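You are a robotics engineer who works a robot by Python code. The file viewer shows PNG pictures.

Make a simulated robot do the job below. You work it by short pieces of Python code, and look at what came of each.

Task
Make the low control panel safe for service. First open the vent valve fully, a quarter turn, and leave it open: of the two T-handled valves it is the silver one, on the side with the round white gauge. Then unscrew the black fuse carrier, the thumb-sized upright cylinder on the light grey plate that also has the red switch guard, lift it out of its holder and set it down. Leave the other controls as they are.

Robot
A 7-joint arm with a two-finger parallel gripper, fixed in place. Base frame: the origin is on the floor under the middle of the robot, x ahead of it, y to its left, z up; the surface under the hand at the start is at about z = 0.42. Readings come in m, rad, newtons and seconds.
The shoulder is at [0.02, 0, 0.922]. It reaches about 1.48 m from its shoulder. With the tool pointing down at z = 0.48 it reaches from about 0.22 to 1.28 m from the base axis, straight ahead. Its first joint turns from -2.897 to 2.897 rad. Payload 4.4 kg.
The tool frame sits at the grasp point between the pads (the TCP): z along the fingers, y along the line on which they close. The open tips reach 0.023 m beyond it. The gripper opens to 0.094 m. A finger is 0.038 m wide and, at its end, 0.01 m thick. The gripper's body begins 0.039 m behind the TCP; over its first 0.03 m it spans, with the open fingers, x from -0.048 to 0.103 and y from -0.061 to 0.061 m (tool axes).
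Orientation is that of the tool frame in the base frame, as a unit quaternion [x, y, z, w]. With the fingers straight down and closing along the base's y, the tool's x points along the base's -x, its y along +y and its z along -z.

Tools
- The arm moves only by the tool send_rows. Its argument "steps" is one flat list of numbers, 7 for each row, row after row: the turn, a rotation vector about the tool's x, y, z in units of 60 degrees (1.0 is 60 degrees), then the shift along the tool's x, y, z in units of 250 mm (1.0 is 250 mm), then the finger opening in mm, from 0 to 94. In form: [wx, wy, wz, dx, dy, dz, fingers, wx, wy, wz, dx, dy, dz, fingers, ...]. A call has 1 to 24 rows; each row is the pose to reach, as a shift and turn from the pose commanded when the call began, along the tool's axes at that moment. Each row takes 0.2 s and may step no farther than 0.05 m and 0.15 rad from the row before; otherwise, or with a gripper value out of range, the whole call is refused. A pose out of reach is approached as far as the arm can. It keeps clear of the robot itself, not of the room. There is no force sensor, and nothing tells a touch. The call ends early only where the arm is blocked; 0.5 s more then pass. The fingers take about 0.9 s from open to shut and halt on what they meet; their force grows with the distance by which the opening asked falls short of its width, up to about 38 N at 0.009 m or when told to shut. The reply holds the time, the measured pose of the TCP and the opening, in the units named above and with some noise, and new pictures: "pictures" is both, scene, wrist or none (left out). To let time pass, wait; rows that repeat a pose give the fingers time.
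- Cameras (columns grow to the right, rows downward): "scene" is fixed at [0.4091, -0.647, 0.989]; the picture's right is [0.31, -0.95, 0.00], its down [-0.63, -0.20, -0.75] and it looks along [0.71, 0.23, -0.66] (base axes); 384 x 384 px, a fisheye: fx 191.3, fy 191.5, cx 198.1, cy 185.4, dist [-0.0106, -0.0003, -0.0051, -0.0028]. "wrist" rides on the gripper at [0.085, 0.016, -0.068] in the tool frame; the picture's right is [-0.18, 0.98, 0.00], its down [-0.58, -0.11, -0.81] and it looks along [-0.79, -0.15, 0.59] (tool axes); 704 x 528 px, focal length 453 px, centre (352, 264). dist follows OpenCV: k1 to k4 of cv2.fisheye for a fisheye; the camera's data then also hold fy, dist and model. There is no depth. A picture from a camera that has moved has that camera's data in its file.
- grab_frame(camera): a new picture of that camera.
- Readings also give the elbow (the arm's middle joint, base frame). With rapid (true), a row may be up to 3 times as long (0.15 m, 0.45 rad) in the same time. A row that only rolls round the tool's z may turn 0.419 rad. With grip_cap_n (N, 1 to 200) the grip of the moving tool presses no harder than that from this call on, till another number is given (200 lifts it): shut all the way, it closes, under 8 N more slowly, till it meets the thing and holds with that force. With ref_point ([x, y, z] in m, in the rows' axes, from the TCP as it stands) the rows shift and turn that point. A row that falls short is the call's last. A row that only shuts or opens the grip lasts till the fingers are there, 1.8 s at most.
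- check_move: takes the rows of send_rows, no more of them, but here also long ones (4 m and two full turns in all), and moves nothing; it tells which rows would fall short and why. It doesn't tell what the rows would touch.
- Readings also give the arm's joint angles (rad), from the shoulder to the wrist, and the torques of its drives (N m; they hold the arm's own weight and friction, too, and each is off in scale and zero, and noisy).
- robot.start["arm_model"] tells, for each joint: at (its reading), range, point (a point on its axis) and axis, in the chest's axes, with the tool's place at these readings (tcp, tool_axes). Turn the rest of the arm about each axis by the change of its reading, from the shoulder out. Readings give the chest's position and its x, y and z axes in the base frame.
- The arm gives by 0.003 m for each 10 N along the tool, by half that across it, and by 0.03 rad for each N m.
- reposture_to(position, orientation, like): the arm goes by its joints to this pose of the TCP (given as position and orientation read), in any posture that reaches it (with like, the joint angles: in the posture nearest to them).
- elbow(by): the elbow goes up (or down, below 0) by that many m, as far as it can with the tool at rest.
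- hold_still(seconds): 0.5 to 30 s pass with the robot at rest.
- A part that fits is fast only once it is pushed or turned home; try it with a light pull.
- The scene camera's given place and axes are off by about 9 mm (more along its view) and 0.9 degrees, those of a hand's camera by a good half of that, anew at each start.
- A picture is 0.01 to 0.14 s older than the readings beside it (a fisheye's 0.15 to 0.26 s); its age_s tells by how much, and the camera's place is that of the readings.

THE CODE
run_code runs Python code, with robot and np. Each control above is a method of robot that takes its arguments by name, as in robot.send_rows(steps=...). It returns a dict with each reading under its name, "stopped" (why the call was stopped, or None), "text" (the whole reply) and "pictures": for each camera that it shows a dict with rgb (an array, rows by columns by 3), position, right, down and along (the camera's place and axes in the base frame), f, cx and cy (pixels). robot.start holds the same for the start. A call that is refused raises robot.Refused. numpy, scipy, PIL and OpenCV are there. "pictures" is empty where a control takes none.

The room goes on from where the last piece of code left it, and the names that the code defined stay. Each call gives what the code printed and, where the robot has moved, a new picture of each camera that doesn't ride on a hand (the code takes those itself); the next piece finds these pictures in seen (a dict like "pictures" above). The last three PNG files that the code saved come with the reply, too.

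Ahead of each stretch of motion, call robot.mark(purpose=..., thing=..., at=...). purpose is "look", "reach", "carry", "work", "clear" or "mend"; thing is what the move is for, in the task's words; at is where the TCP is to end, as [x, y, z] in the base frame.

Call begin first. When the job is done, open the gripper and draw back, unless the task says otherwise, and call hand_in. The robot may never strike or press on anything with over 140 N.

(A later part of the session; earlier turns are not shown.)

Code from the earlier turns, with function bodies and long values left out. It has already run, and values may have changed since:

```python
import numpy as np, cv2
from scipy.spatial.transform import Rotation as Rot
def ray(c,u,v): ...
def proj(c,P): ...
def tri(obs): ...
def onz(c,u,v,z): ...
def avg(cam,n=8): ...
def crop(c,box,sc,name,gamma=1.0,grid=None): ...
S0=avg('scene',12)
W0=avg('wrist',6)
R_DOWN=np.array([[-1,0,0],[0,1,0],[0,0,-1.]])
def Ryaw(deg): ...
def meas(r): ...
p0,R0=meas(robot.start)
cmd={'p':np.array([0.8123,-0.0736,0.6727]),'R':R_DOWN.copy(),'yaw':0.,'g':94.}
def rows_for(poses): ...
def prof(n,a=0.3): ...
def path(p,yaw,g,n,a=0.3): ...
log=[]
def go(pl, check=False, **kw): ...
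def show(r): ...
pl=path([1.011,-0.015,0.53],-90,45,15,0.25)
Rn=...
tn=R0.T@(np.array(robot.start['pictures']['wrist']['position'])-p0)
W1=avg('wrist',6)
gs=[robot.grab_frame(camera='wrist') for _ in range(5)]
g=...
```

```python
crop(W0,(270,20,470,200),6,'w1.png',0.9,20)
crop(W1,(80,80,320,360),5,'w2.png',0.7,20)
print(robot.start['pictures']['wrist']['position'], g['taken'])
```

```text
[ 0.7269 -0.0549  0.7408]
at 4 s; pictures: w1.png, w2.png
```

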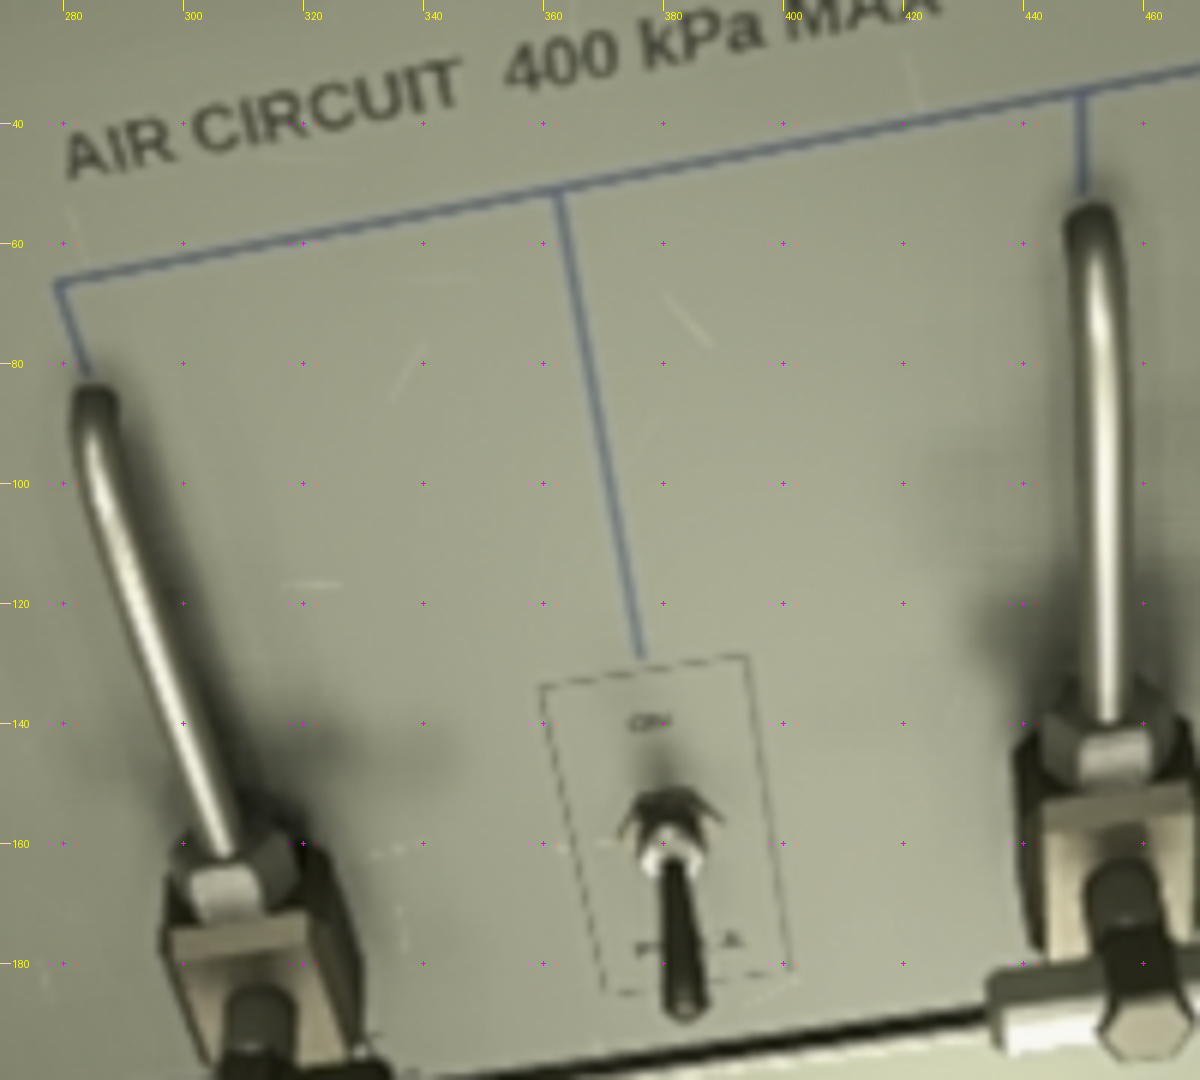

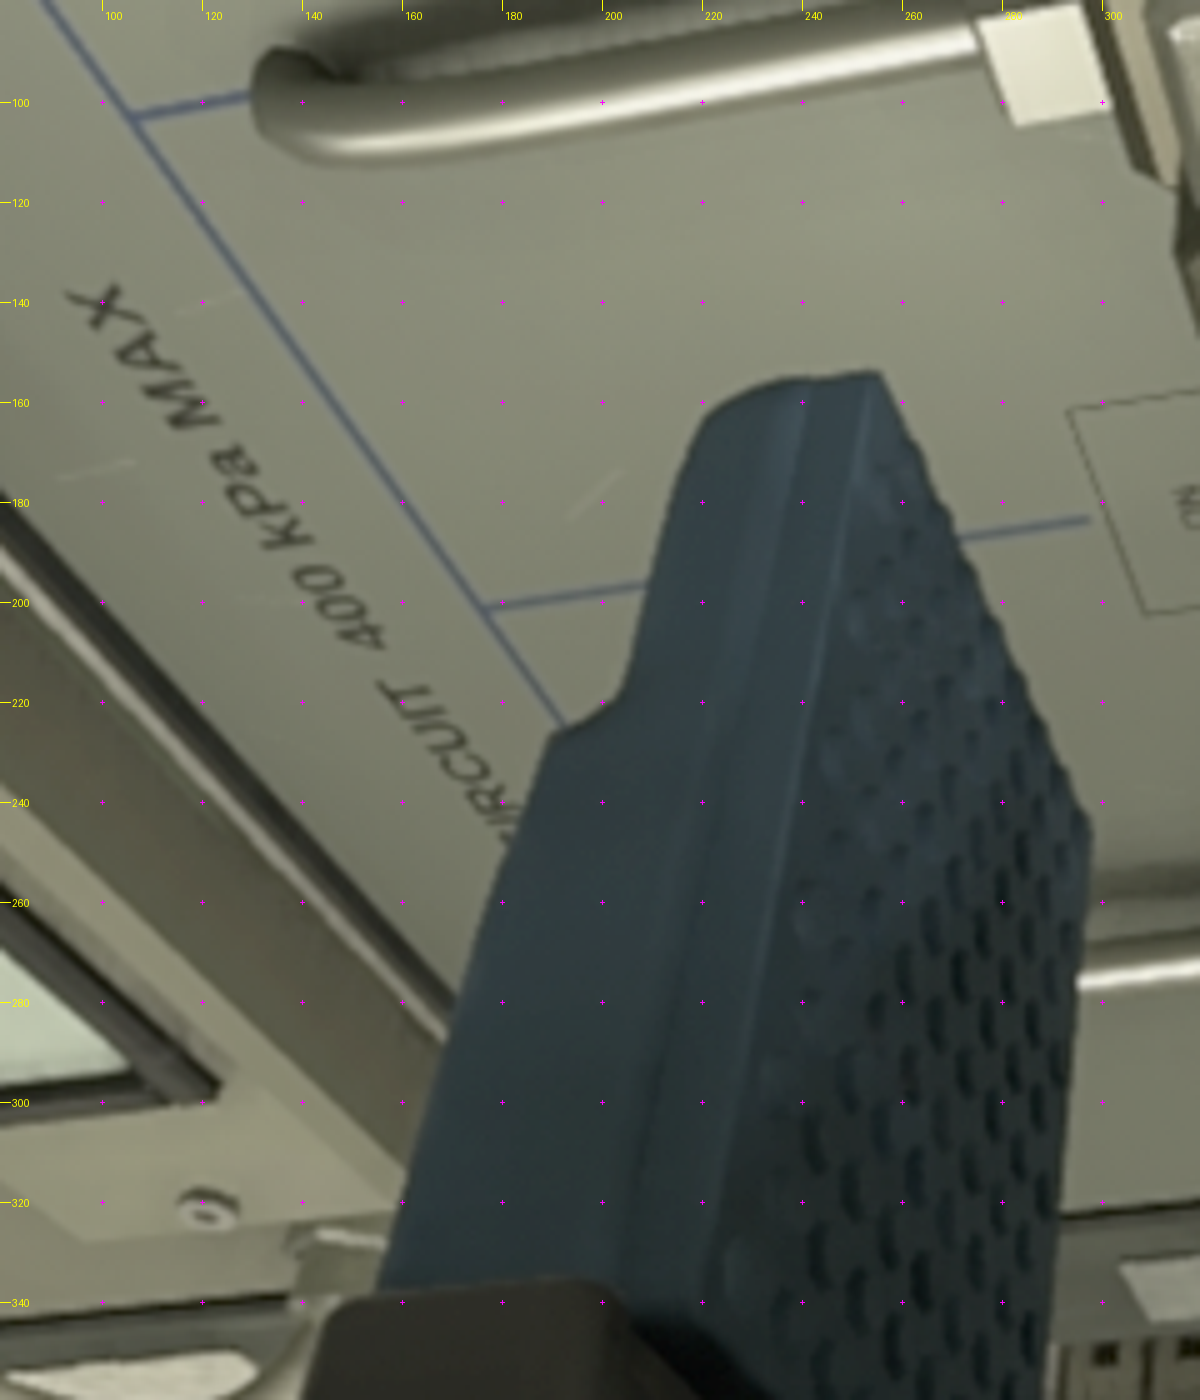

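```python
from scipy.optimize import least_squares
u_,_,vt=np.linalg.svd(Rn); Rn=u_@vt
tn=np.array([0.085,0.016,-0.068])
def toolR(c): 
    M=np.c_[c['right'],c['down'],c['along']]; u,_,vt=np.linalg.svd(M); return u@vt@Rn.T
views={0:dict(p=np.array([0.8123,-0.0732,0.6728]),R=toolR(W0)),
       1:dict(p=np.array([1.0095,-0.0126,0.5303]),R=toolR(W1))}
# name: (on panel plane?, {view:(u,v)})
pts={'hubS':(0,{0:(460.5,191),1:(336,137.5)}),
'hubL':(0,{0:(312,211),1:(385,320.5)}),
'togtip':(0,{0:(383.5,187.5),1:(373,216)}),
'lc1':(1,{0:(432.3,230.8),1:(601.3,64.5)}),
'lc2':(1,{0:(351,240.7),1:(563.2,210.8)}),
'b1':(1,{0:(359.5,134),1:(308.5,202.5)}),
'b2':(1,{0:(394,128.7),1:(293.3,161.7)}),
'b3':(1,{0:(401.3,181.2),1:(415,142.7)}),
'b4':(1,{0:(370.5,185.3),1:(419.5,187)}),
'jS':(1,{0:(449.6,34.6),1:(106,103.3)}),
'jM':(1,{0:(362.3,51),1:(176.3,201.4)}),
'eM':(1,{0:(376.3,129.3),1:(297.5,183.4)}),
'screw':(0,{0:(254.5,206.5),1:(437.7,304.3)}),
}
fing=[((1,1),0.094,(562,104)),((1,-1),0.094,(163,168.5)),((-1,1),0.094,(537.5,215)),((-1,-1),0.094,(223,256)),
      ((1,1),0.045,(449,121.5)),((1,-1),0.045,(255,154)),((-1,-1),0.045,(298,245))]
def pj(Rc,tc,Pt):
    q=Rc.T@(Pt-tc); return np.array([352+453*q[0]/q[2],264+453*q[1]/q[2]])
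def BA(wf=1.0,verbose=True):
    names=list(pts); vk=list(views)
    def cam0(v): 
        V=views[v]; M=V['R']@Rn; return dict(position=V['p']+V['R']@tn,right=M[:,0],down=M[:,1],along=M[:,2],f=453,cx=352,cy=264)
    X0=np.array([tri([(cam0(v),*uv) for v,uv in pts[n][1].items()])[0] for n in names])
    def unpack(x):
        Rc=Rn@Rot.from_rotvec(x[:3]).as_matrix(); tc=tn+x[3:6]
        V={v:(views[v]['p']+x[10+6*i:13+6*i],Rot.from_rotvec(x[13+6*i:16+6*i]).as_matrix()@views[v]['R']) for i,v in enumerate(vk)}
        X=x[10+6*len(vk):].reshape(-1,3); return Rc,tc,V,X
    def res(x,det=False):
        Rc,tc,V,X=unpack(x); r=[x[:3]/0.006,x[3:6]/0.0035,[(x[7]-0.019)/0.0007,(x[8]-0.023)/0.001,x[9]/0.0007]]
        for i in range(len(vk)): r+=[x[10+6*i:13+6*i]/0.0008,x[13+6*i:16+6*i]/0.002]
        d={}
        for n,P in zip(names,X):
            if pts[n][0]: r.append([(P[2]-x[6])/0.0002])
            for v,uv in pts[n][1].items():
                e=pj(Rc,tc,V[v][1].T@(P-V[v][0]))-uv; r.append(e/0.6); d[n,v]=e.round(1)
        for (sx,sy),g,uv in fing:
            e=pj(Rc,tc,np.array([sx*x[7],sy*(g/2+x[9]),x[8]]))-uv; r.append(wf*e/1.5); d[sx,sy,g]=e.round(1)
        return d if det else np.concatenate(r)
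    x0=np.r_[np.zeros(6),0.42,0.019,0.023,0,np.zeros(6*len(vk)),X0.ravel()]
    s=least_squares(res,x0,x_scale=0.001); Rc,tc,V,X=unpack(s.x)
    sd=np.sqrt(np.diag(np.linalg.inv(s.jac.T@s.jac)))
    if verbose:
        print('cost',s.cost,'drot',np.degrees(s.x[:3]).round(2),'tc',tc.round(4),'sd',sd[3:6].round(4),'plane',s.x[6].round(4),'fing',s.x[7:10].round(4))
        for v in vk: print('view',v,(V[v][0]-views[v]['p']).round(4))
        for i,n in enumerate(names): print(n,X[i].round(4),sd[10+6*len(vk)+3*i:][:3].round(4))
        print({k:tuple(v) for k,v in res(s.x,True).items() if np.abs(v).max()>0.8})
    return Rc,tc,V,dict(zip(names,X)),s.x[6]
def mkcam(p,R,rgb=None):
    M=R@Rc; return dict(position=p+R@tc,right=M[:,0],down=M[:,1],along=M[:,2],f=453,cx=352,cy=264,rgb=rgb)
Rc,tc,V,X,zp=BA(0.0)
Rc,tc,V,X,zp=BA(1.0)
C1=mkcam(*V[1]); C0=mkcam(*V[0])
for nm,a,b in [('bar +y end top',(483.5,184.5),(324,83)),('bar -y end top',(437.5,191.5),(346,176.5))]:
    print(nm,tri([(C0,*a),(C1,*b)]))
print('body top corner',tri([(C0,443.5,158),(C1,306,112)]),tri([(C0,467,155),(C1,298,69.5)]))
for a,b in [('jM','eM'),('jS','jM'),('lc1','lc2'),('hubS','hubL')]:
    d=X[b]-X[a]; print(a,b,np.degrees(np.arctan2(d[1],d[0])))
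```

```text
cost 1.8738753349679727 drot [ 0.24 -0.05  0.1 ] tc [ 0.086   0.0136 -0.068 ] sd [0.0022 0.0017 0.0035] plane 0.4233 fing [0.019 0.023 0.   ]
view 0 [ 0.     -0.0001 -0.    ]
view 1 [-0.      0.0001  0.    ]
hubS [ 0.9998 -0.0212  0.4731] [0.0012 0.0014 0.0039]
hubL [ 1.0001 -0.1463  0.4739] [0.0011 0.0011 0.0039]
togtip [ 1.0036 -0.084   0.4528] [0.0011 0.0011 0.004 ]
lc1 [ 1.1046 -0.0436  0.4233] [0.0018 0.0015 0.0041]
lc2 [ 1.1052 -0.1319  0.4232] [0.0018 0.0014 0.0041]
b1 [ 0.9666 -0.0985  0.4233] [0.001  0.001  0.0041]
b2 [ 0.9667 -0.0692  0.4233] [0.001  0.0011 0.0041]
b3 [ 1.027  -0.0689  0.4233] [0.0013 0.0012 0.0041]
b4 [ 1.0271 -0.0983  0.4232] [0.0013 0.0011 0.0041]
jS [ 0.8954 -0.0221  0.4232] [0.0012 0.0014 0.0041]
jM [ 0.8958 -0.0841  0.4232] [0.0011 0.0011 0.0041]
eM [ 0.9646 -0.0837  0.4232] [0.001  0.0011 0.0041]
screw [ 1.0322 -0.2164  0.4253] [0.0014 0.0015 0.0042]
{(1, 1, 0.094): (np.float64(-9.6), np.float64(-7.5)), (1, -1, 0.094): (np.float64(4.9), np.float64(-10.5)), (-1, 1, 0.094): (np.float64(-6.3), np.float64(-4.3)), (-1, -1, 0.094): (np.float64(4.7), np.float64(-7.4)), (1, 1, 0.045): (np.float64(-6.6), np.float64(-7.4)), (1, -1, 0.045): (np.float64(3.9), np.float64(-10.6)), (-1, -1, 0.045): (np.float64(3.1), np.float64(-5.6))}
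cost 4.786456119830328 drot [ 0.28 -0.11  0.24] tc [ 0.0854  0.0134 -0.0649] sd [0.0008 0.0004 0.0012] plane 0.4206 fing [0.0184 0.0228 0.0008]
view 0 [-0.      0.     -0.0001]
view 1 [ 0.     -0.      0.0001]
hubS [ 0.9997 -0.0215  0.4704] [0.0008 0.0009 0.0015]
hubL [ 0.9997 -0.1464  0.4711] [0.0009 0.0011 0.0015]
togtip [ 1.0034 -0.0842  0.4501] [0.0008 0.001  0.0015]
lc1 [ 1.1043 -0.0442  0.4206] [0.0011 0.001  0.0016]
lc2 [ 1.1047 -0.1323  0.4205] [0.0012 0.0012 0.0016]
b1 [ 0.9664 -0.0986  0.4206] [0.0008 0.0009 0.0016]
b2 [ 0.9666 -0.0693  0.4206] [0.0008 0.0009 0.0016]
b3 [ 1.0268 -0.0692  0.4206] [0.0009 0.0009 0.0016]
b4 [ 1.0268 -0.0986  0.4205] [0.0009 0.001  0.0016]
jS [ 0.8957 -0.0222  0.4205] [0.0008 0.0008 0.0016]
jM [ 0.8959 -0.0841  0.4205] [0.0008 0.0009 0.0016]
eM [ 0.9645 -0.0839  0.4206] [0.0008 0.0009 0.0016]
screw [ 1.0316 -0.2164  0.4225] [0.0011 0.0014 0.0018]
{(-1, 1, 0.094): (np.float64(1.0), np.float64(0.7)), (1, -1, 0.045): (np.float64(0.2), np.float64(-0.9)), (-1, -1, 0.045): (np.float64(-0.1), np.float64(0.9))}
bar +y end top (array([ 0.99967419, -0.00299133,  0.46690638]), [array([-0.4,  0.4]), array([-0.9, -1.1])])
bar -y end top (array([ 0.99899188, -0.0401824 ,  0.46870612]), [array([-0.4,  0.6]), array([-1. , -1.1])])
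body top corner (array([ 0.98617553, -0.03039347,  0.4419115 ]), [array([ 1.3, -1.4]), array([2.6, 3. ])]) (array([ 0.98763646, -0.0118563 ,  0.44172689]), [array([ 0.5, -0.4]), array([1. , 1.1])])
jM eM 0.16875048075811214
jS jM -89.82805697798484
lc1 lc2 -89.78171067932945
hubS hubL -89.9810581406733
at 4 s; pictures: none, as the robot has not moved
```

```python
robot.mark(purpose='reach',thing='vent valve (silver T-handle)',at=[1.0,-0.0215,0.472])
a=cmd['p'].copy(); b=np.array([1.0003,-0.0212,0.472])
pl=[]
for s in prof(6,0.4):
    sx=min(1,s*1.6); sx=sx*sx*(3-2*sx)
    pl.append((np.r_[a[:2]+(b[:2]-a[:2])*sx,a[2]+(b[2]-a[2])*s],-90,45-11*s))
r=go(pl)
W2=avg('wrist',6)
print({k:v for k,v in W2.items() if k!='rgb'})
R2=toolR(W2); print('tcp from cam',W2['position']-R2@tn)
C2=mkcam(np.array(r['position']),R2); print('hub predicted',proj(C2,X['hubS']))
crop(W2,(200,0,560,400),3,'w1.png',0.7,20)
```

```text
t 6.0 stopped None p [ 0.9997 -0.0224  0.4712] cmd [ 1.0003 -0.0212  0.472 ] yaw/tilt [-89.84   0.    -0.  ] cmdyaw -90 grip 0.039
  q [0.023, 0.941, 0.387, 1.265, 0.0, 0.55, 1.548] tau [0.21, -64.6, -63.29, -12.66, -0.02, -0.04, -0.22]
{'position': array([1.0158, 0.0639, 0.5402]), 'right': array([ 9.828e-01, -1.847e-01,  4.000e-04]), 'down': array([-0.1095, -0.5808,  0.8067]), 'along': array([-0.1488, -0.7928, -0.591 ]), 'f': 453.0, 'cx': 352.0, 'cy': 264.0, 'age_s': 0.078}
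tcp from cam [ 0.99975997 -0.02113266  0.47225028]
hub predicted [363.04551298 255.98379368]
at 6 s; pictures: scene, w1.png
```

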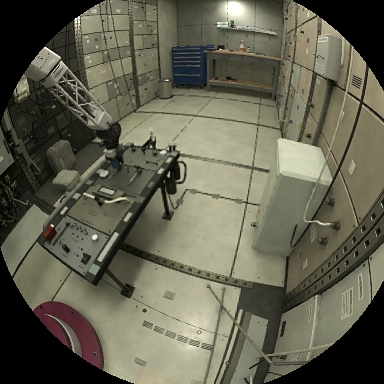

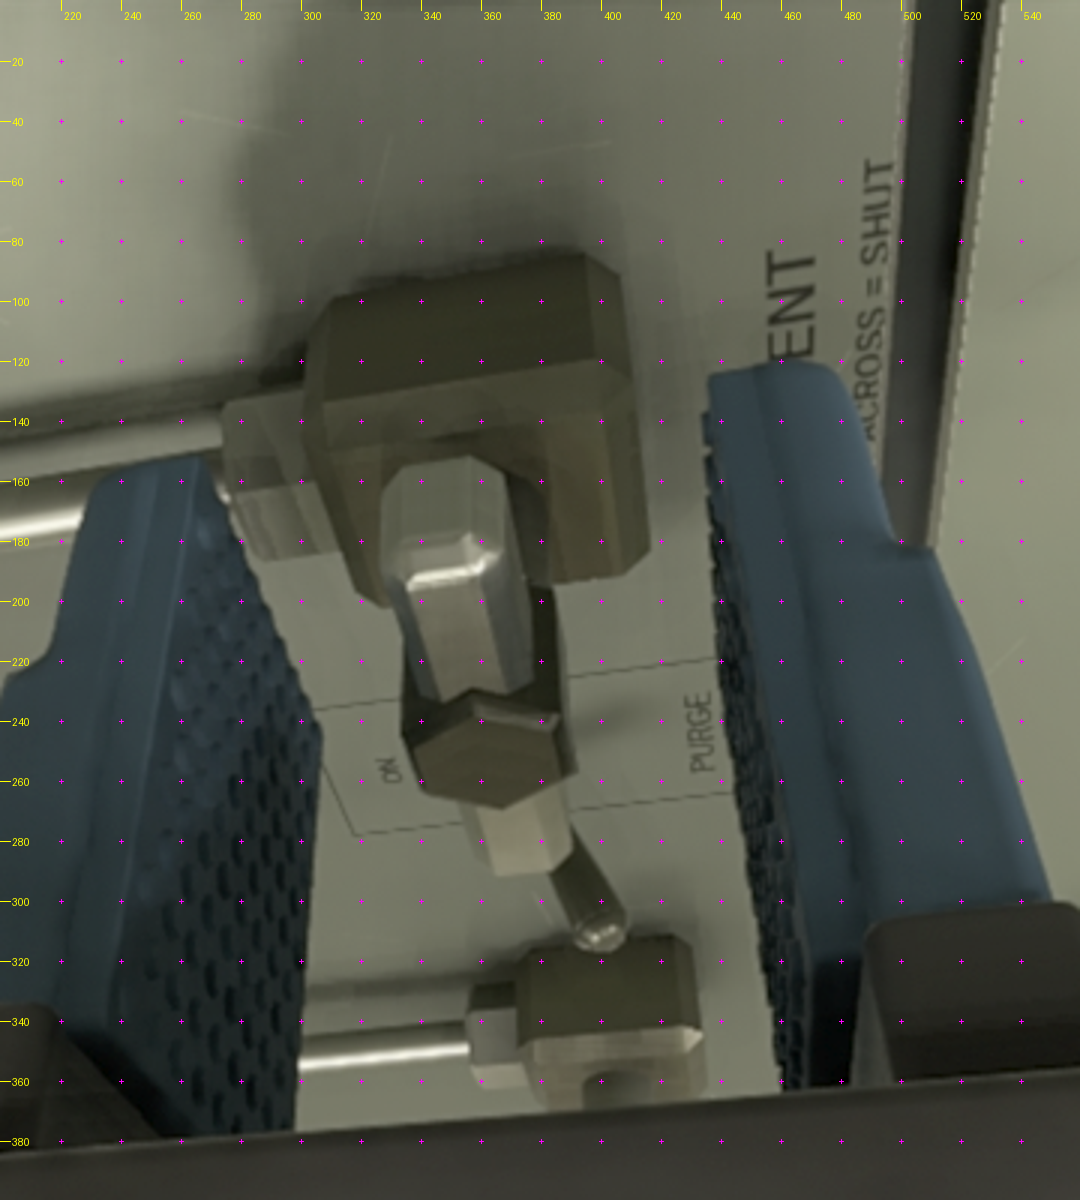

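```python
robot.mark(purpose='work',thing='vent valve (silver T-handle)',at=[1.0,-0.0215,0.472])
r=go([(cmd['p'],-90,0)])
r=go(path(cmd['p'],-70,0,4,0.4))
W3=avg('wrist',4)
crop(W3,(150,0,600,400),3,'w1.png',0.7,20)
```

```text
t 6.6 stopped None p [ 0.9997 -0.0224  0.4712] cmd [ 1.0003 -0.0212  0.472 ] yaw/tilt [-89.84   0.    -0.  ] cmdyaw -90 grip 0.0149
  q [0.023, 0.941, 0.387, 1.264, 0.0, 0.55, 1.548] tau [0.11, -65.84, -63.41, -11.66, -0.01, -0.32, -0.07]
t 7.7 stopped None p [ 1.0002 -0.0223  0.4712] cmd [ 1.0003 -0.0212  0.472 ] yaw/tilt [-70.37   0.    -0.  ] cmdyaw -70.0 grip 0.0149
  q [0.023, 0.939, 0.391, 1.262, -0.002, 0.55, 1.206] tau [-7.19, -65.41, -61.39, -11.07, 0.79, -0.07, 0.0]
at 8 s; pictures: scene, w1.png
```

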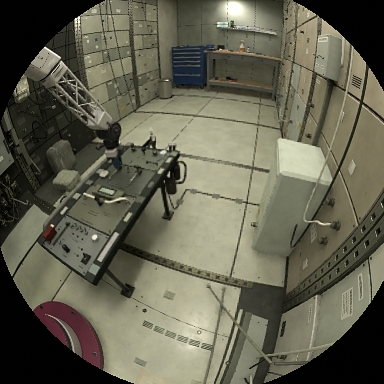

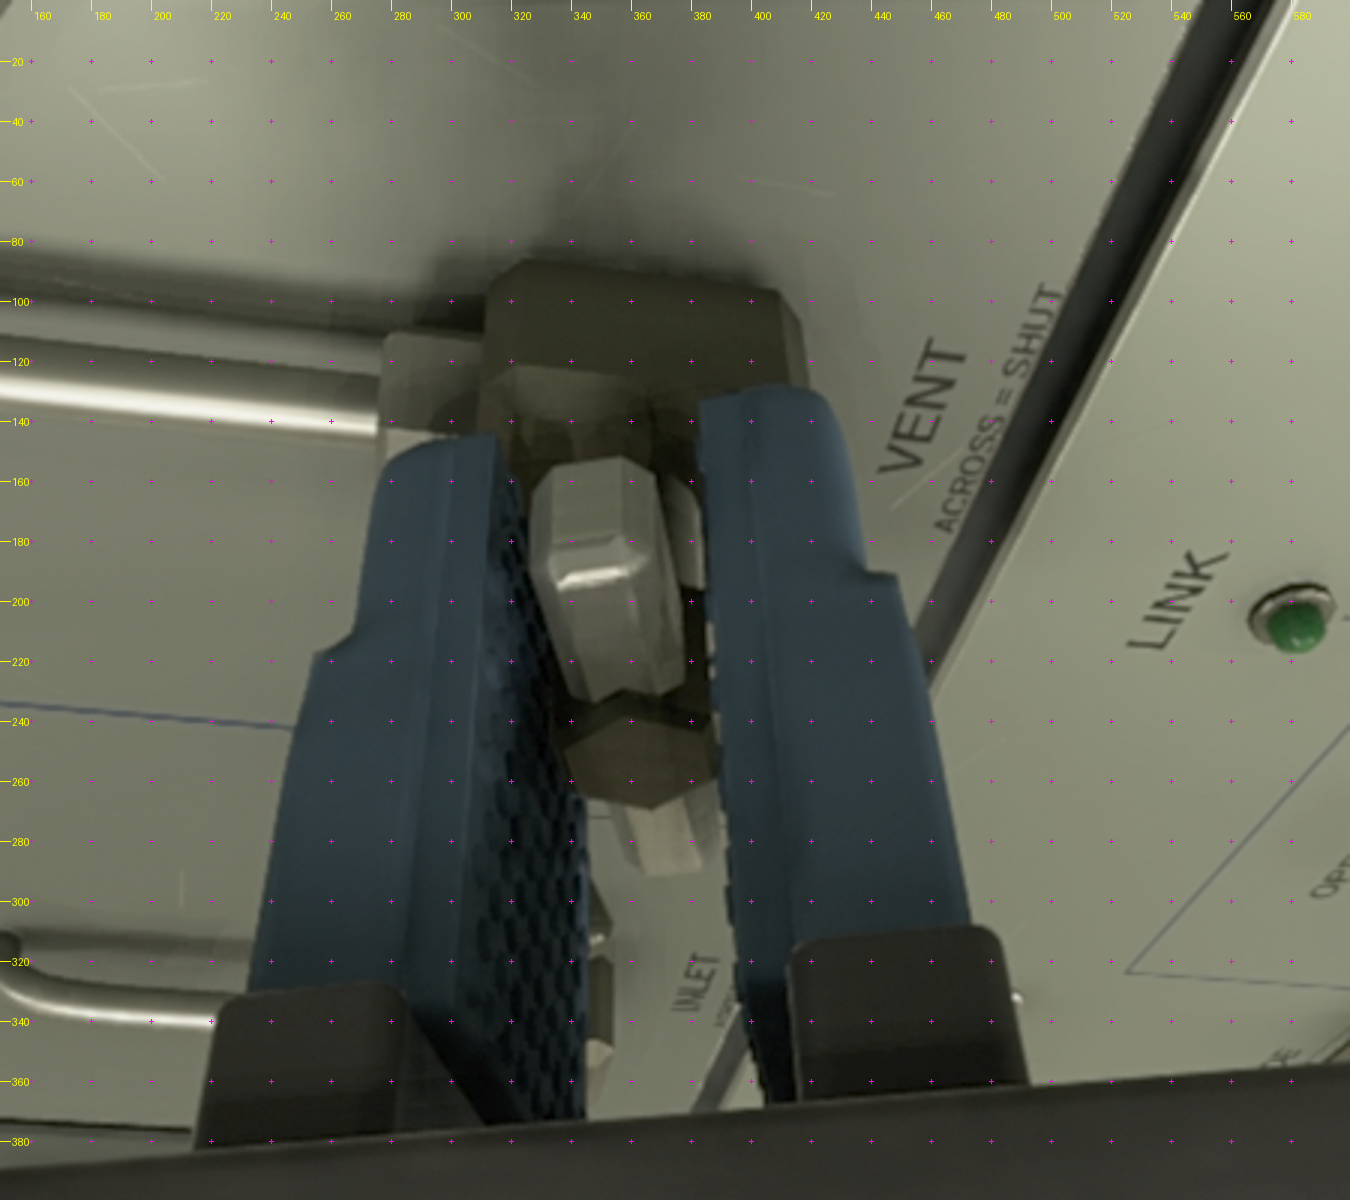

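```python
r=go(path(cmd['p'],1.5,0,9,0.35))
W4=avg('wrist',4)
crop(W4,(150,0,600,400),3,'w1.png',0.7,20)
```

```text
t 9.9 stopped None p [ 1.0015 -0.0212  0.4713] cmd [ 1.0003 -0.0212  0.472 ] yaw/tilt [ 1.15  0.   -0.  ] cmdyaw 1.5 grip 0.0149
  q [0.023, 0.935, 0.401, 1.253, 0.0, 0.552, -0.044] tau [0.28, -65.73, -60.72, -10.31, -0.22, 0.95, -0.17]
at 10 s; pictures: scene, w1.png
```

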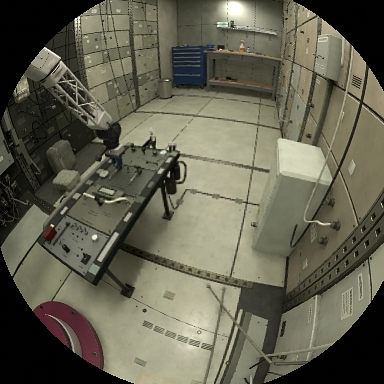

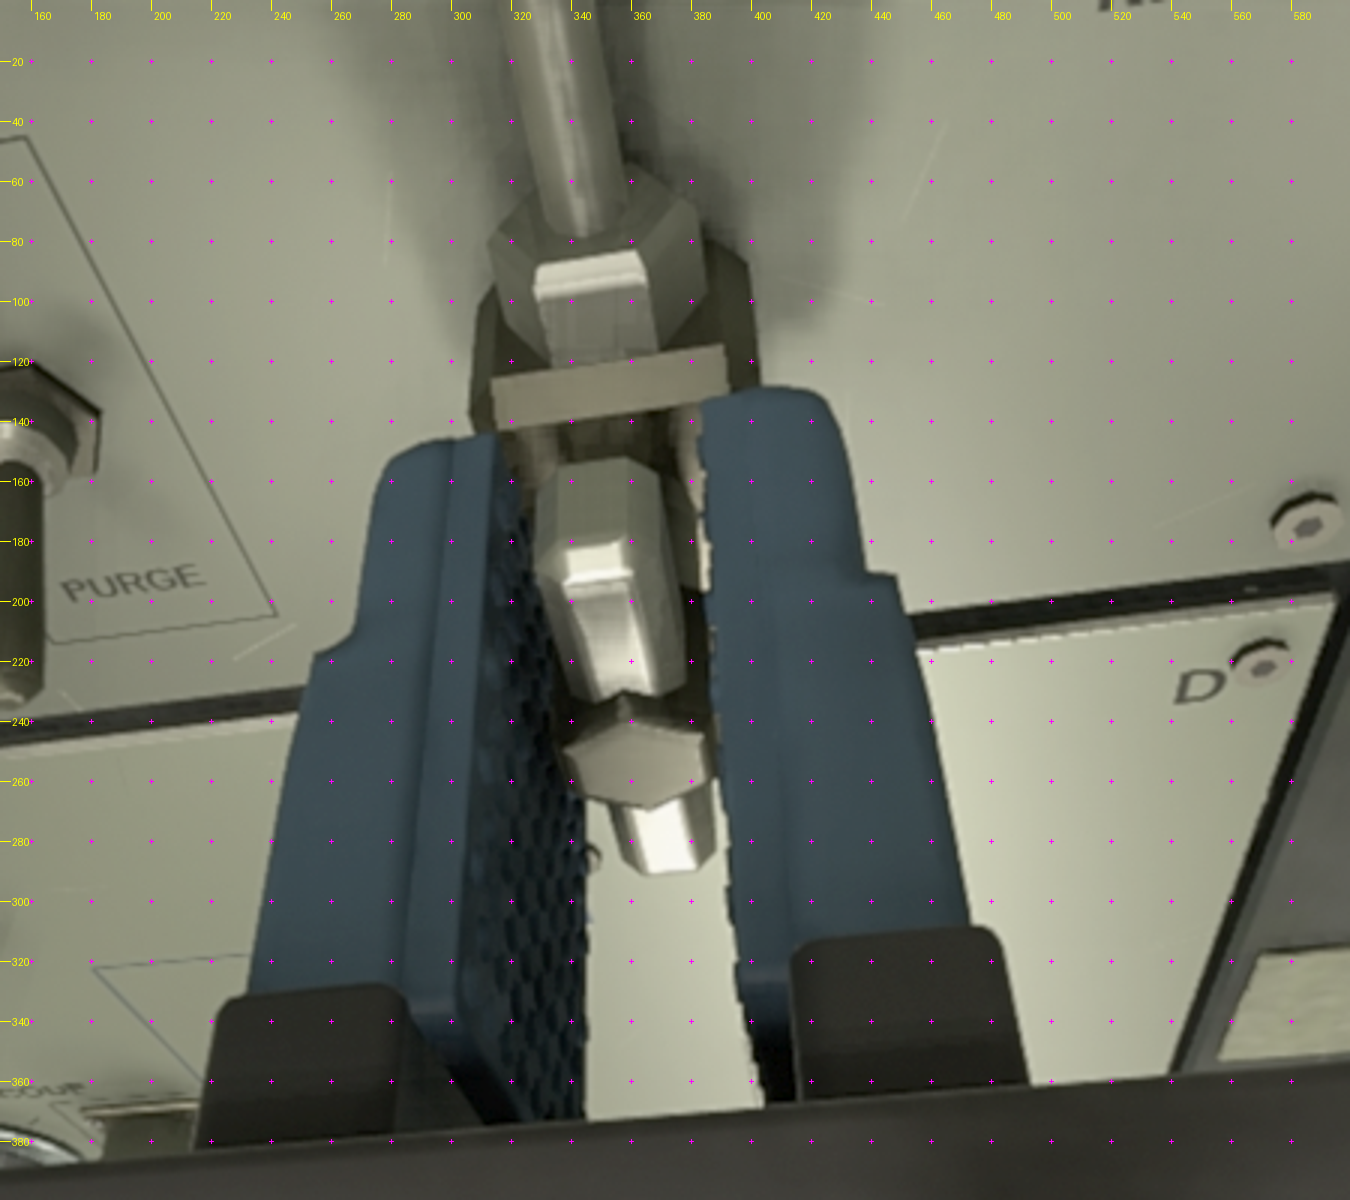

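```python
R4=toolR(W4); p4=W4['position']-R4@tn; C4=mkcam(p4,R4); print(p4, Rot.from_matrix(R4@R_DOWN.T).as_euler('zyx',degrees=True))
def ang(c,a,b,z):
    d=onz(c,*b,z)-onz(c,*a,z); return np.degrees(np.arctan2(d[1],d[0])).round(2),np.linalg.norm(d).round(4)
print('bar now',ang(C4,(349,193),(373,290.5),0.468))
print('box line',ang(C4,(158,45),(241.5,204.5),zp))
C2=mkcam(W2['position']-R2@tn,R2)
print('bar before',ang(C2,(348.5,192.5),(373.5,290.5),0.468))
# refine the scene camera with points known from the hand camera
C0=mkcam(*V[0])
known=[(X['hubS'],(117.5,163)),(X['hubL'],(136.5,166.5)),(onz(C0,451,56,zp),(108.8,179.5)),(onz(C0,285,87,zp),(129,184.3)),
(onz(C0,432,219,zp+0.002),(131,160.8)),(onz(C0,232.5,222.5,zp),(160.3,170.7)),(onz(C0,264,275,zp),(168.3,159.5)),(onz(C0,185,142.5,zp),(150.5,184)),(onz(C0,381,155,zp+0.002),(127.7,171.8)),
(onz(C0,157,32,zp),(136,197.5)),(onz(C0,253,214,zp),(156,170))]
def scam(x):
    M=Rot.from_rotvec(x[:3]).as_matrix()@np.c_[S0['right'],S0['down'],S0['along']]
    c=dict(S0); c.update(position=S0['position']+x[3:6],right=M[:,0],down=M[:,1],along=M[:,2]); return c
def rs(x):
    c=scam(x); return np.r_[np.concatenate([(proj(c,P)-uv)/0.6 for P,uv in known]),x[:3]/0.01,x[3:]/0.006]
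s=least_squares(rs,np.zeros(6),x_scale=0.001); SC=scam(s.x); print(s.x.round(4),(s.fun*0.6).round(1))
fb=onz(SC,67,249.5,zp); print('fuse base',fb)
for h in (0.03,0.04,0.05,0.06): print(h,proj(SC,fb+[0,0,h]),onz(SC,63.8,246,zp+h).round(3))
print('corners',[onz(SC,*p,zp).round(3) for p in [(41,244),(84,277),(109,236),(66,214)]])
for nm,uv in [('guard near',(49,242)),('guard far',(58.5,228.5)),('rail near',(53,244.5)),('rail far',(68,224)),('breaker',(85,259)),('white knob',(95,238)),('tog1',(72,226.5)),('tog4',(86,233)),('ring',(60,242.5))]:
    print(nm,onz(SC,*uv,zp).round(3))
S1=avg('scene',16)
crop(S1,(36,215,96,275),18,'s2.png',0.7,5)
```

```text
[ 1.00044398 -0.0202708   0.47222999] [ 1.33923451 -0.07863776 -0.05215242]
bar now (np.float64(0.21), np.float64(0.0383))
box line (np.float64(0.11), np.float64(0.0604))
bar before (np.float64(-90.79), np.float64(0.0384))
[ 0.0023  0.0109 -0.0042 -0.0026 -0.0036  0.0008] [-0.8 -1.2 -0.3 -1.1  0.6  0.4  0.2  0.5 -0.3  0.   0.6  0.1  0.7  0.6
  0.3  0.4 -0.5  0.4  0.  -0.9 -0.4  0.9  0.1  0.7 -0.3 -0.3 -0.4  0.1]
fuse base [ 0.50478526 -0.08664395  0.42055741]
0.03 [ 63.17812335 245.38178282] [ 0.504 -0.091  0.451]
0.04 [ 61.87195995 243.95155035] [ 0.502 -0.102  0.461]
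0.05 [ 60.54994207 242.48977823] [ 0.501 -0.112  0.471]
0.06 [ 59.21214276 240.99574784] [ 0.499 -0.123  0.481]
corners [array([0.454, 0.067, 0.421]), array([ 0.45 , -0.228,  0.421]), array([ 0.638, -0.224,  0.421]), array([0.643, 0.056, 0.421])]
guard near [0.485 0.03  0.421]
guard far [0.563 0.033 0.421]
rail near [ 0.487 -0.001  0.421]
rail far [0.604 0.    0.421]
breaker [ 0.511 -0.19   0.421]
white knob [ 0.605 -0.173  0.421]
tog1 [ 0.603 -0.03   0.421]
tog4 [ 0.607 -0.12   0.421]
ring [ 0.513 -0.03   0.421]
at 10 s; pictures: s2.png
```

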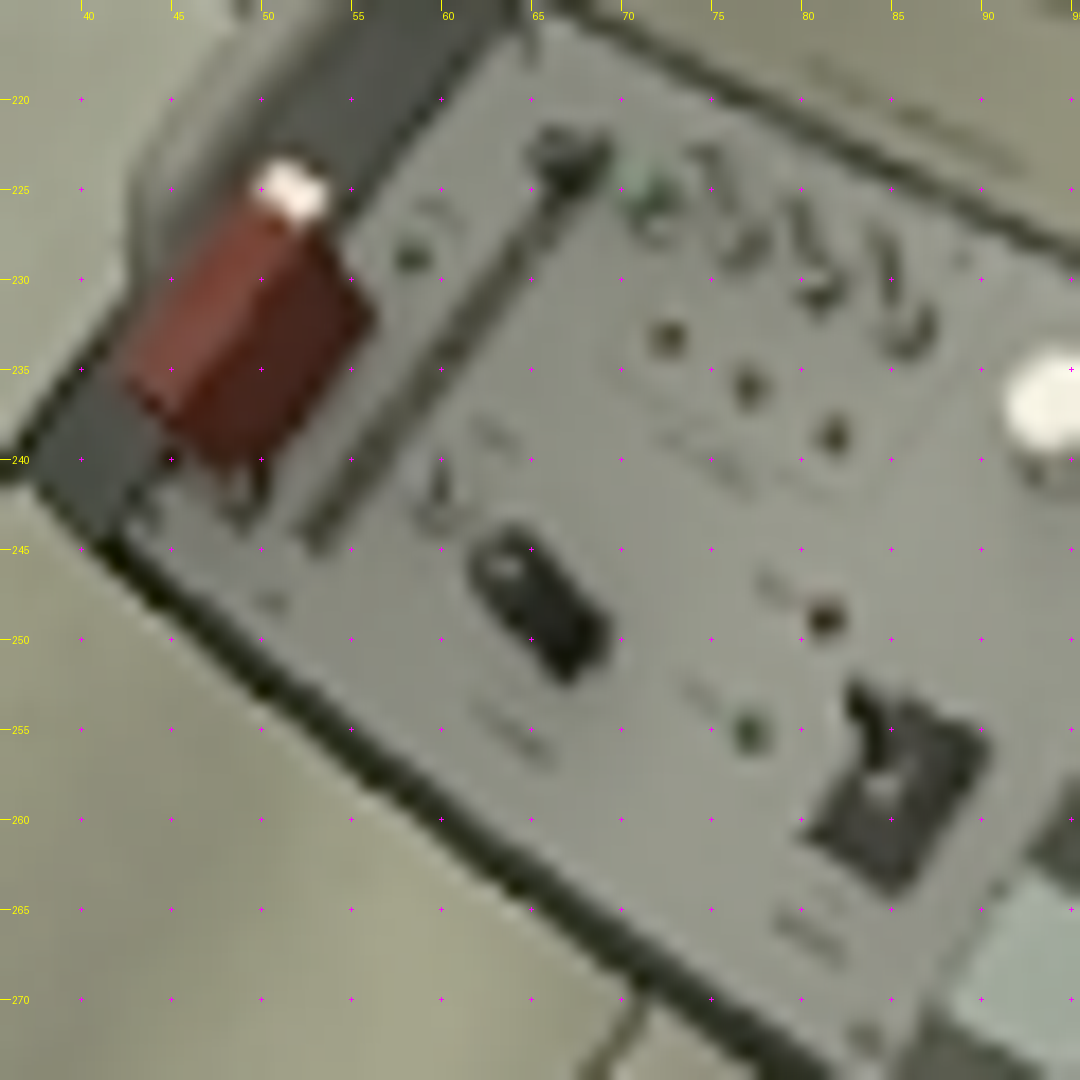

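```python
robot.mark(purpose='clear',thing='vent valve (silver T-handle)',at=[0.998,-0.0215,0.525])
a=cmd['p'].copy()
pl=[(a,1.5,40)]+[(a+np.array([0,0,0.053])*s,1.5,40) for s in prof(5,0.4)]
r=go(pl)
W5=avg('wrist',4)
crop(W5,(150,0,600,400),2,'w2.png',0.7,20)
a=cmd['p'].copy(); b=np.array([0.505,-0.085,0.525])
pl=[]
for s,sy in zip(prof(24,0.3),prof(24,0.12)):
    pl.append((a+(b-a)*s+[0,0,0.035*np.sin(np.pi*s)**0.8 if s<1 else 0],1.5+(-174-1.5)*sy,40+5*s))
print(go(pl,check=True)['text'], np.abs(np.diff([x[1] for x in pl])).max())
R5=toolR(W5); C5=mkcam(W5['position']-R5@tn,R5); print([proj(C5,X['hubS']+[d,0,-0.0025]).round(1) for d in (-0.019,0.019)])
```

```text
t 12.0 stopped None p [ 0.9999 -0.0218  0.5253] cmd [ 1.0003 -0.0212  0.525 ] yaw/tilt [ 1.38 -0.11  0.12] cmdyaw 1.5 grip 0.0399
  q [0.023, 0.869, 0.396, 1.292, 0.0, 0.583, -0.045] tau [-0.09, -64.04, -64.82, -13.21, 0.04, -0.09, -0.17]
every row is in reach 8.309659090909122
[array([351.6,  64.6]), array([369.5, 165.9])]
at 12 s; pictures: scene, w2.png
```

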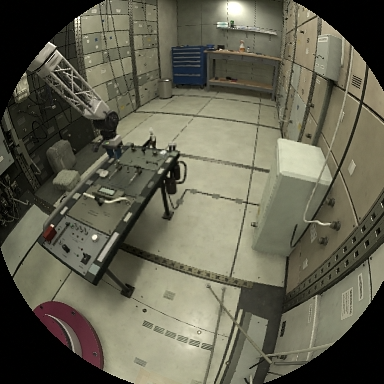

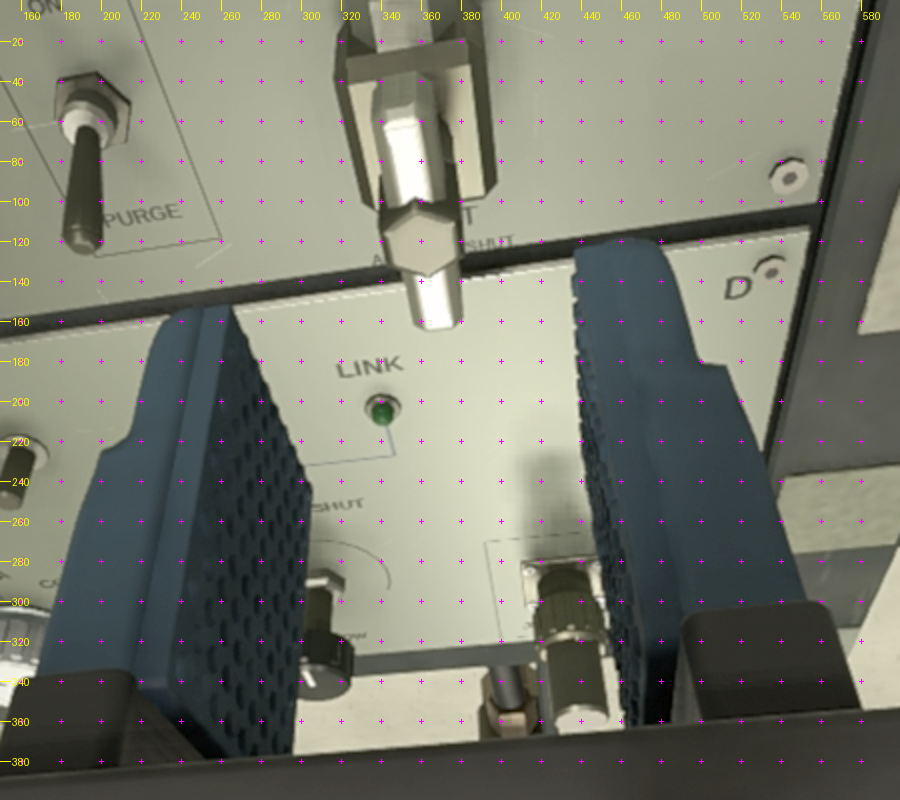

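```python
robot.mark(purpose='reach',thing='black fuse carrier',at=[0.505,-0.085,0.458])
a=cmd['p'].copy(); b=np.array([0.520,-0.083,0.522])
pl=[]
for s,sy in zip(prof(24,0.3),prof(24,0.12)):
    pl.append((a+(b-a)*s+[0,0,0.035*max(0,np.sin(np.pi*s))**0.8],1.5+(-174-1.5)*sy,40+5*s))
pl[-1]=(b,-174,45)
r=go(pl)
W6=avg('wrist',6)
R6=toolR(W6); p6=W6['position']-R6@tn; print(p6)
crop(W6,(0,0,704,400),2,'w1.png',0.8,50)
crop(W6,(270,20,450,220),6,'w2.png',0.6,10)
```

```text
t 17.2 stopped None p [ 0.5201 -0.0831  0.5227] cmd [ 0.52  -0.083  0.522] yaw/tilt [-1.7393e+02 -1.0000e-02 -2.3000e-01] cmdyaw -174 grip 0.0446
  q [0.164, 0.405, 0.756, 1.99, 0.162, -0.007, 2.71] tau [-0.89, -39.43, -42.3, -0.86, -0.15, -0.17, -0.24]
[ 0.5200594  -0.0830483   0.52284536]
at 17 s; pictures: scene, w1.png, w2.png
```

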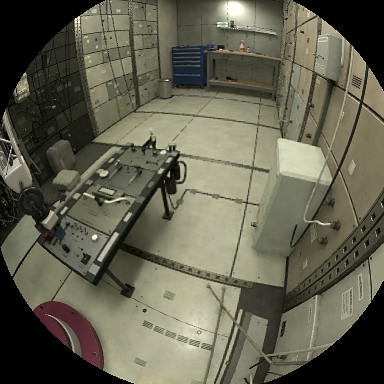

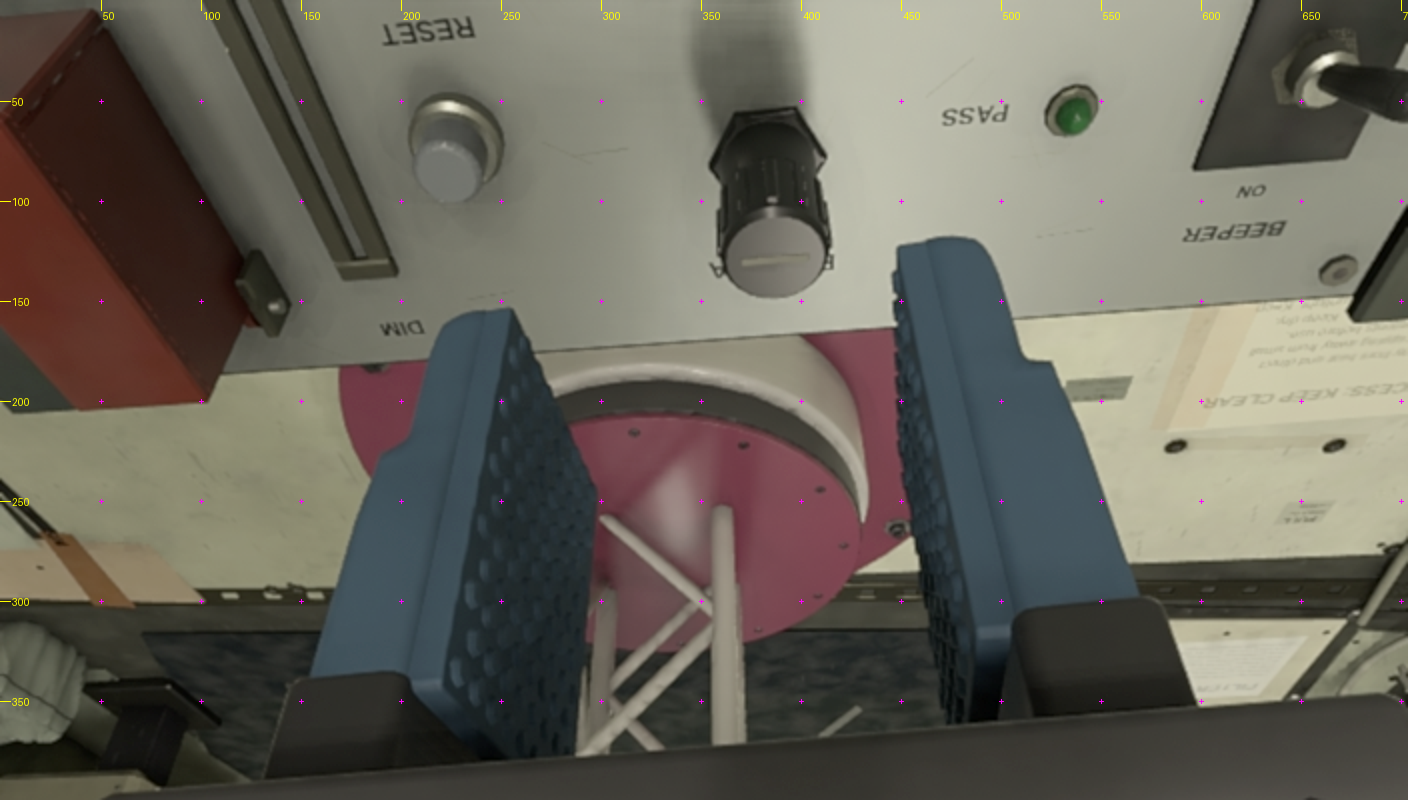

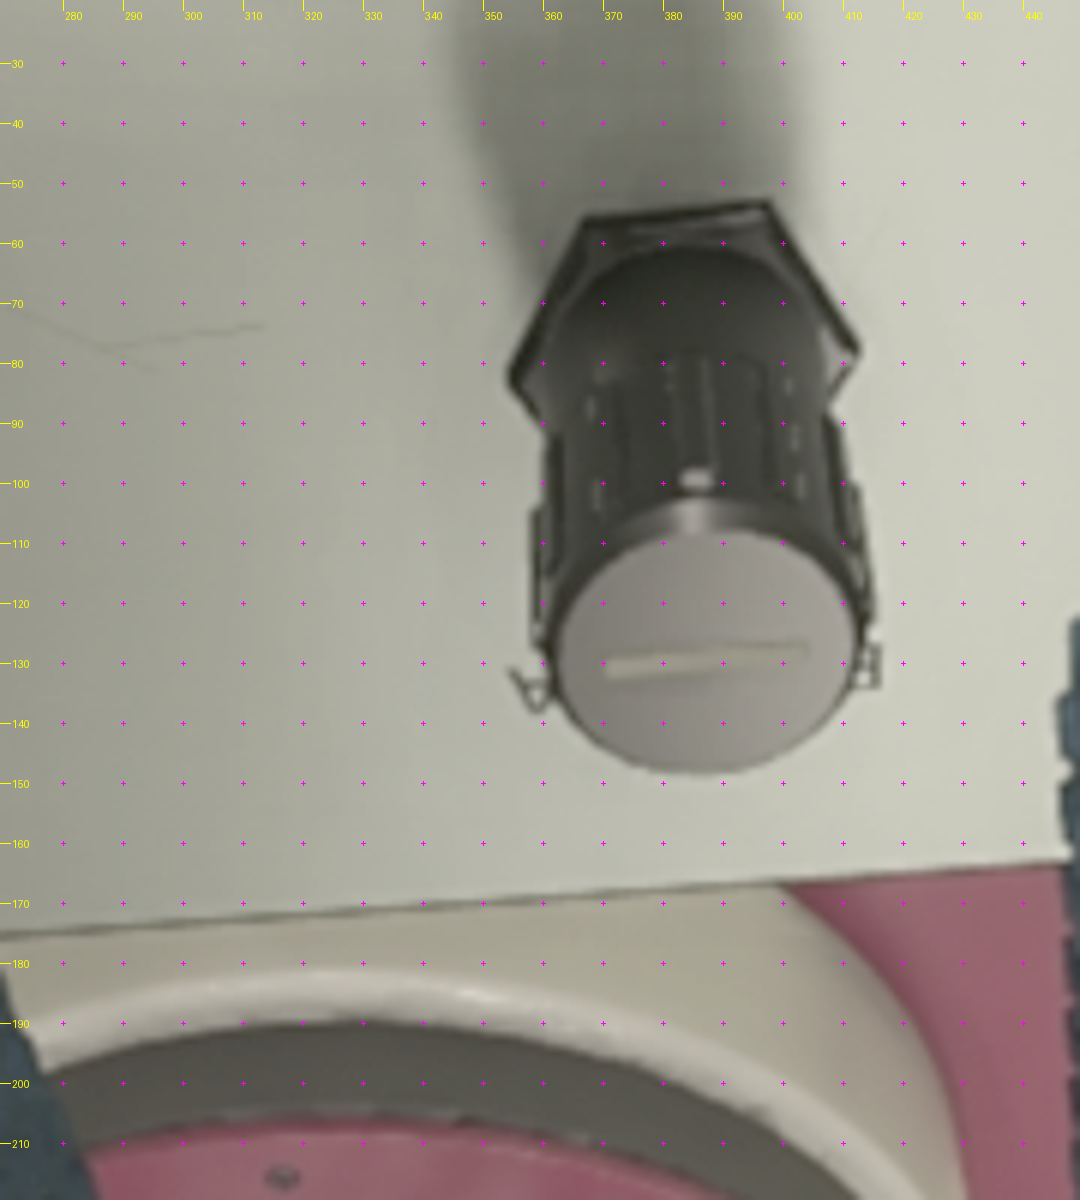

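```python
C6=mkcam(p6,R6)
A=onz(C6,366.5,55.5,zp);B=onz(C6,397.7,52.7,zp); L=np.linalg.norm(A-B); n=np.cross(B-A,[0,0,1.]); n/=np.linalg.norm(n); n*=-np.sign(n[0])
ctr=(A+B)/2+n*L*np.sqrt(3)/2; print(A,B,L,'centre',ctr)
print('side vertices',onz(C6,354,82,zp+0.001),onz(C6,413,78,zp+0.001))
def on_axis(c,u,v,xy):
    o,d=ray(c,u,v); t=(np.array(xy)-o[:2])@d[:2]/(d[:2]@d[:2]); return o+t*d
top=on_axis(C6,387,129.3,ctr[:2]); print('top',top, 'tri w scene',tri([(C6,387,129.3),(SC,63.7,245.8)]))
print('top dia',np.linalg.norm(onz(C6,362,130,top[2])-onz(C6,412,127,top[2])))
for nm,uv,rr in [('cap bottom near',(384,78),0.0085),('nut top near',(383,60.5),0.0085),('rib top near',(385.5,99),0.0088)]:
    print(nm,on_axis(C6,*uv,ctr[:2]+[rr,0]))
print('reset base',onz(C6,227.5,70,zp),'top',on_axis(C6,223,85,onz(C6,227.5,70,zp)[:2]))
print('guard corners',tri([(C6,102,200),(SC,45,237.5)]),tri([(C6,3,60),(SC,52.5,227)]), onz(C6,47,5,zp),onz(C6,130,140,zp))
print('beeper toggle',onz(C6,662,28,zp+0.002),tri([(C6,703,48),(SC,83,253)]))
print('pass',onz(C6,535,54,zp))
print('edge',onz(C6,340,171.5,zp))
```

```text
[ 0.51443991 -0.08563754  0.42055741] [ 0.51451408 -0.09753547  0.42055741] 0.011898165733070851 centre [ 0.50417308 -0.09165073  0.42055741]
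side vertices [ 0.50446246 -0.08001879  0.42155741] [ 0.50415347 -0.10348081  0.42155741]
top [ 0.50417353 -0.09166158  0.45268858] tri w scene (array([ 0.5041362 , -0.09182479,  0.45227843]), [array([ 0.4, -0.7]), array([-0.1, -0. ])])
top dia 0.017817061848233826
cap bottom near [ 0.51267419 -0.09167505  0.43390153]
nut top near [ 0.51268145 -0.09182905  0.42195682]
rib top near [ 0.51297068 -0.09159676  0.44747683]
reset base [ 0.51327605 -0.0309127   0.42055741] top [ 0.5132954  -0.03088084  0.43094246]
guard corners (array([0.48456262, 0.02325474, 0.45853306]), [array([ 0.2, -0.2]), array([-0., -0.])]) (array([0.54304238, 0.02220806, 0.45969614]), [array([-2.7,  3.1]), array([0.2, 0.1])]) [0.54236488 0.02448064 0.42055741] [0.48417225 0.02322921 0.42055741]
beeper toggle [ 0.51657121 -0.1923844   0.42255741] (array([ 0.5224972 , -0.19088387,  0.44916112]), [array([-2.6,  3.1]), array([ 0.2, -0.1])])
pass [ 0.50945843 -0.14978576  0.42055741]
edge [ 0.45720115 -0.0693318   0.42055741]
at 17 s; pictures: none, as the robot has not moved
```

```python
FX=np.array([0.5042,-0.0917])
robot.mark(purpose='reach',thing='black fuse carrier',at=[0.5042,-0.0917,0.459])
a=cmd['p'].copy(); b=np.r_[FX,0.4588]
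pl=[]
for s in prof(7,0.4):
    sx=min(1,s*1.5); sx=sx*sx*(3-2*sx)
    pl.append((np.r_[a[:2]+(b[:2]-a[:2])*sx,a[2]+(b[2]-a[2])*s],-174,45-9*s))
r=go(pl)
W7=avg('wrist',6)
R7=toolR(W7); p7=W7['position']-R7@tn; print(p7); C7=mkcam(p7,R7)
print('top predicted',proj(C7,top))
crop(W7,(240,60,480,300),5,'w2.png',0.55,10)
```

```text
t 18.9 stopped None p [ 0.5033 -0.0925  0.459 ] cmd [ 0.5042 -0.0917  0.4588] yaw/tilt [-1.7404e+02  2.3000e-01 -1.0000e-02] cmdyaw -174 grip 0.0355
  q [0.187, 0.319, 1.061, 1.768, 0.162, -0.003, 2.688] tau [1.19, -37.68, -44.13, -1.51, -0.14, -0.22, -0.26]
[ 0.50347833 -0.09085536  0.45894764]
top predicted [366.31590598 238.61931353]
at 19 s; pictures: scene, w2.png
```

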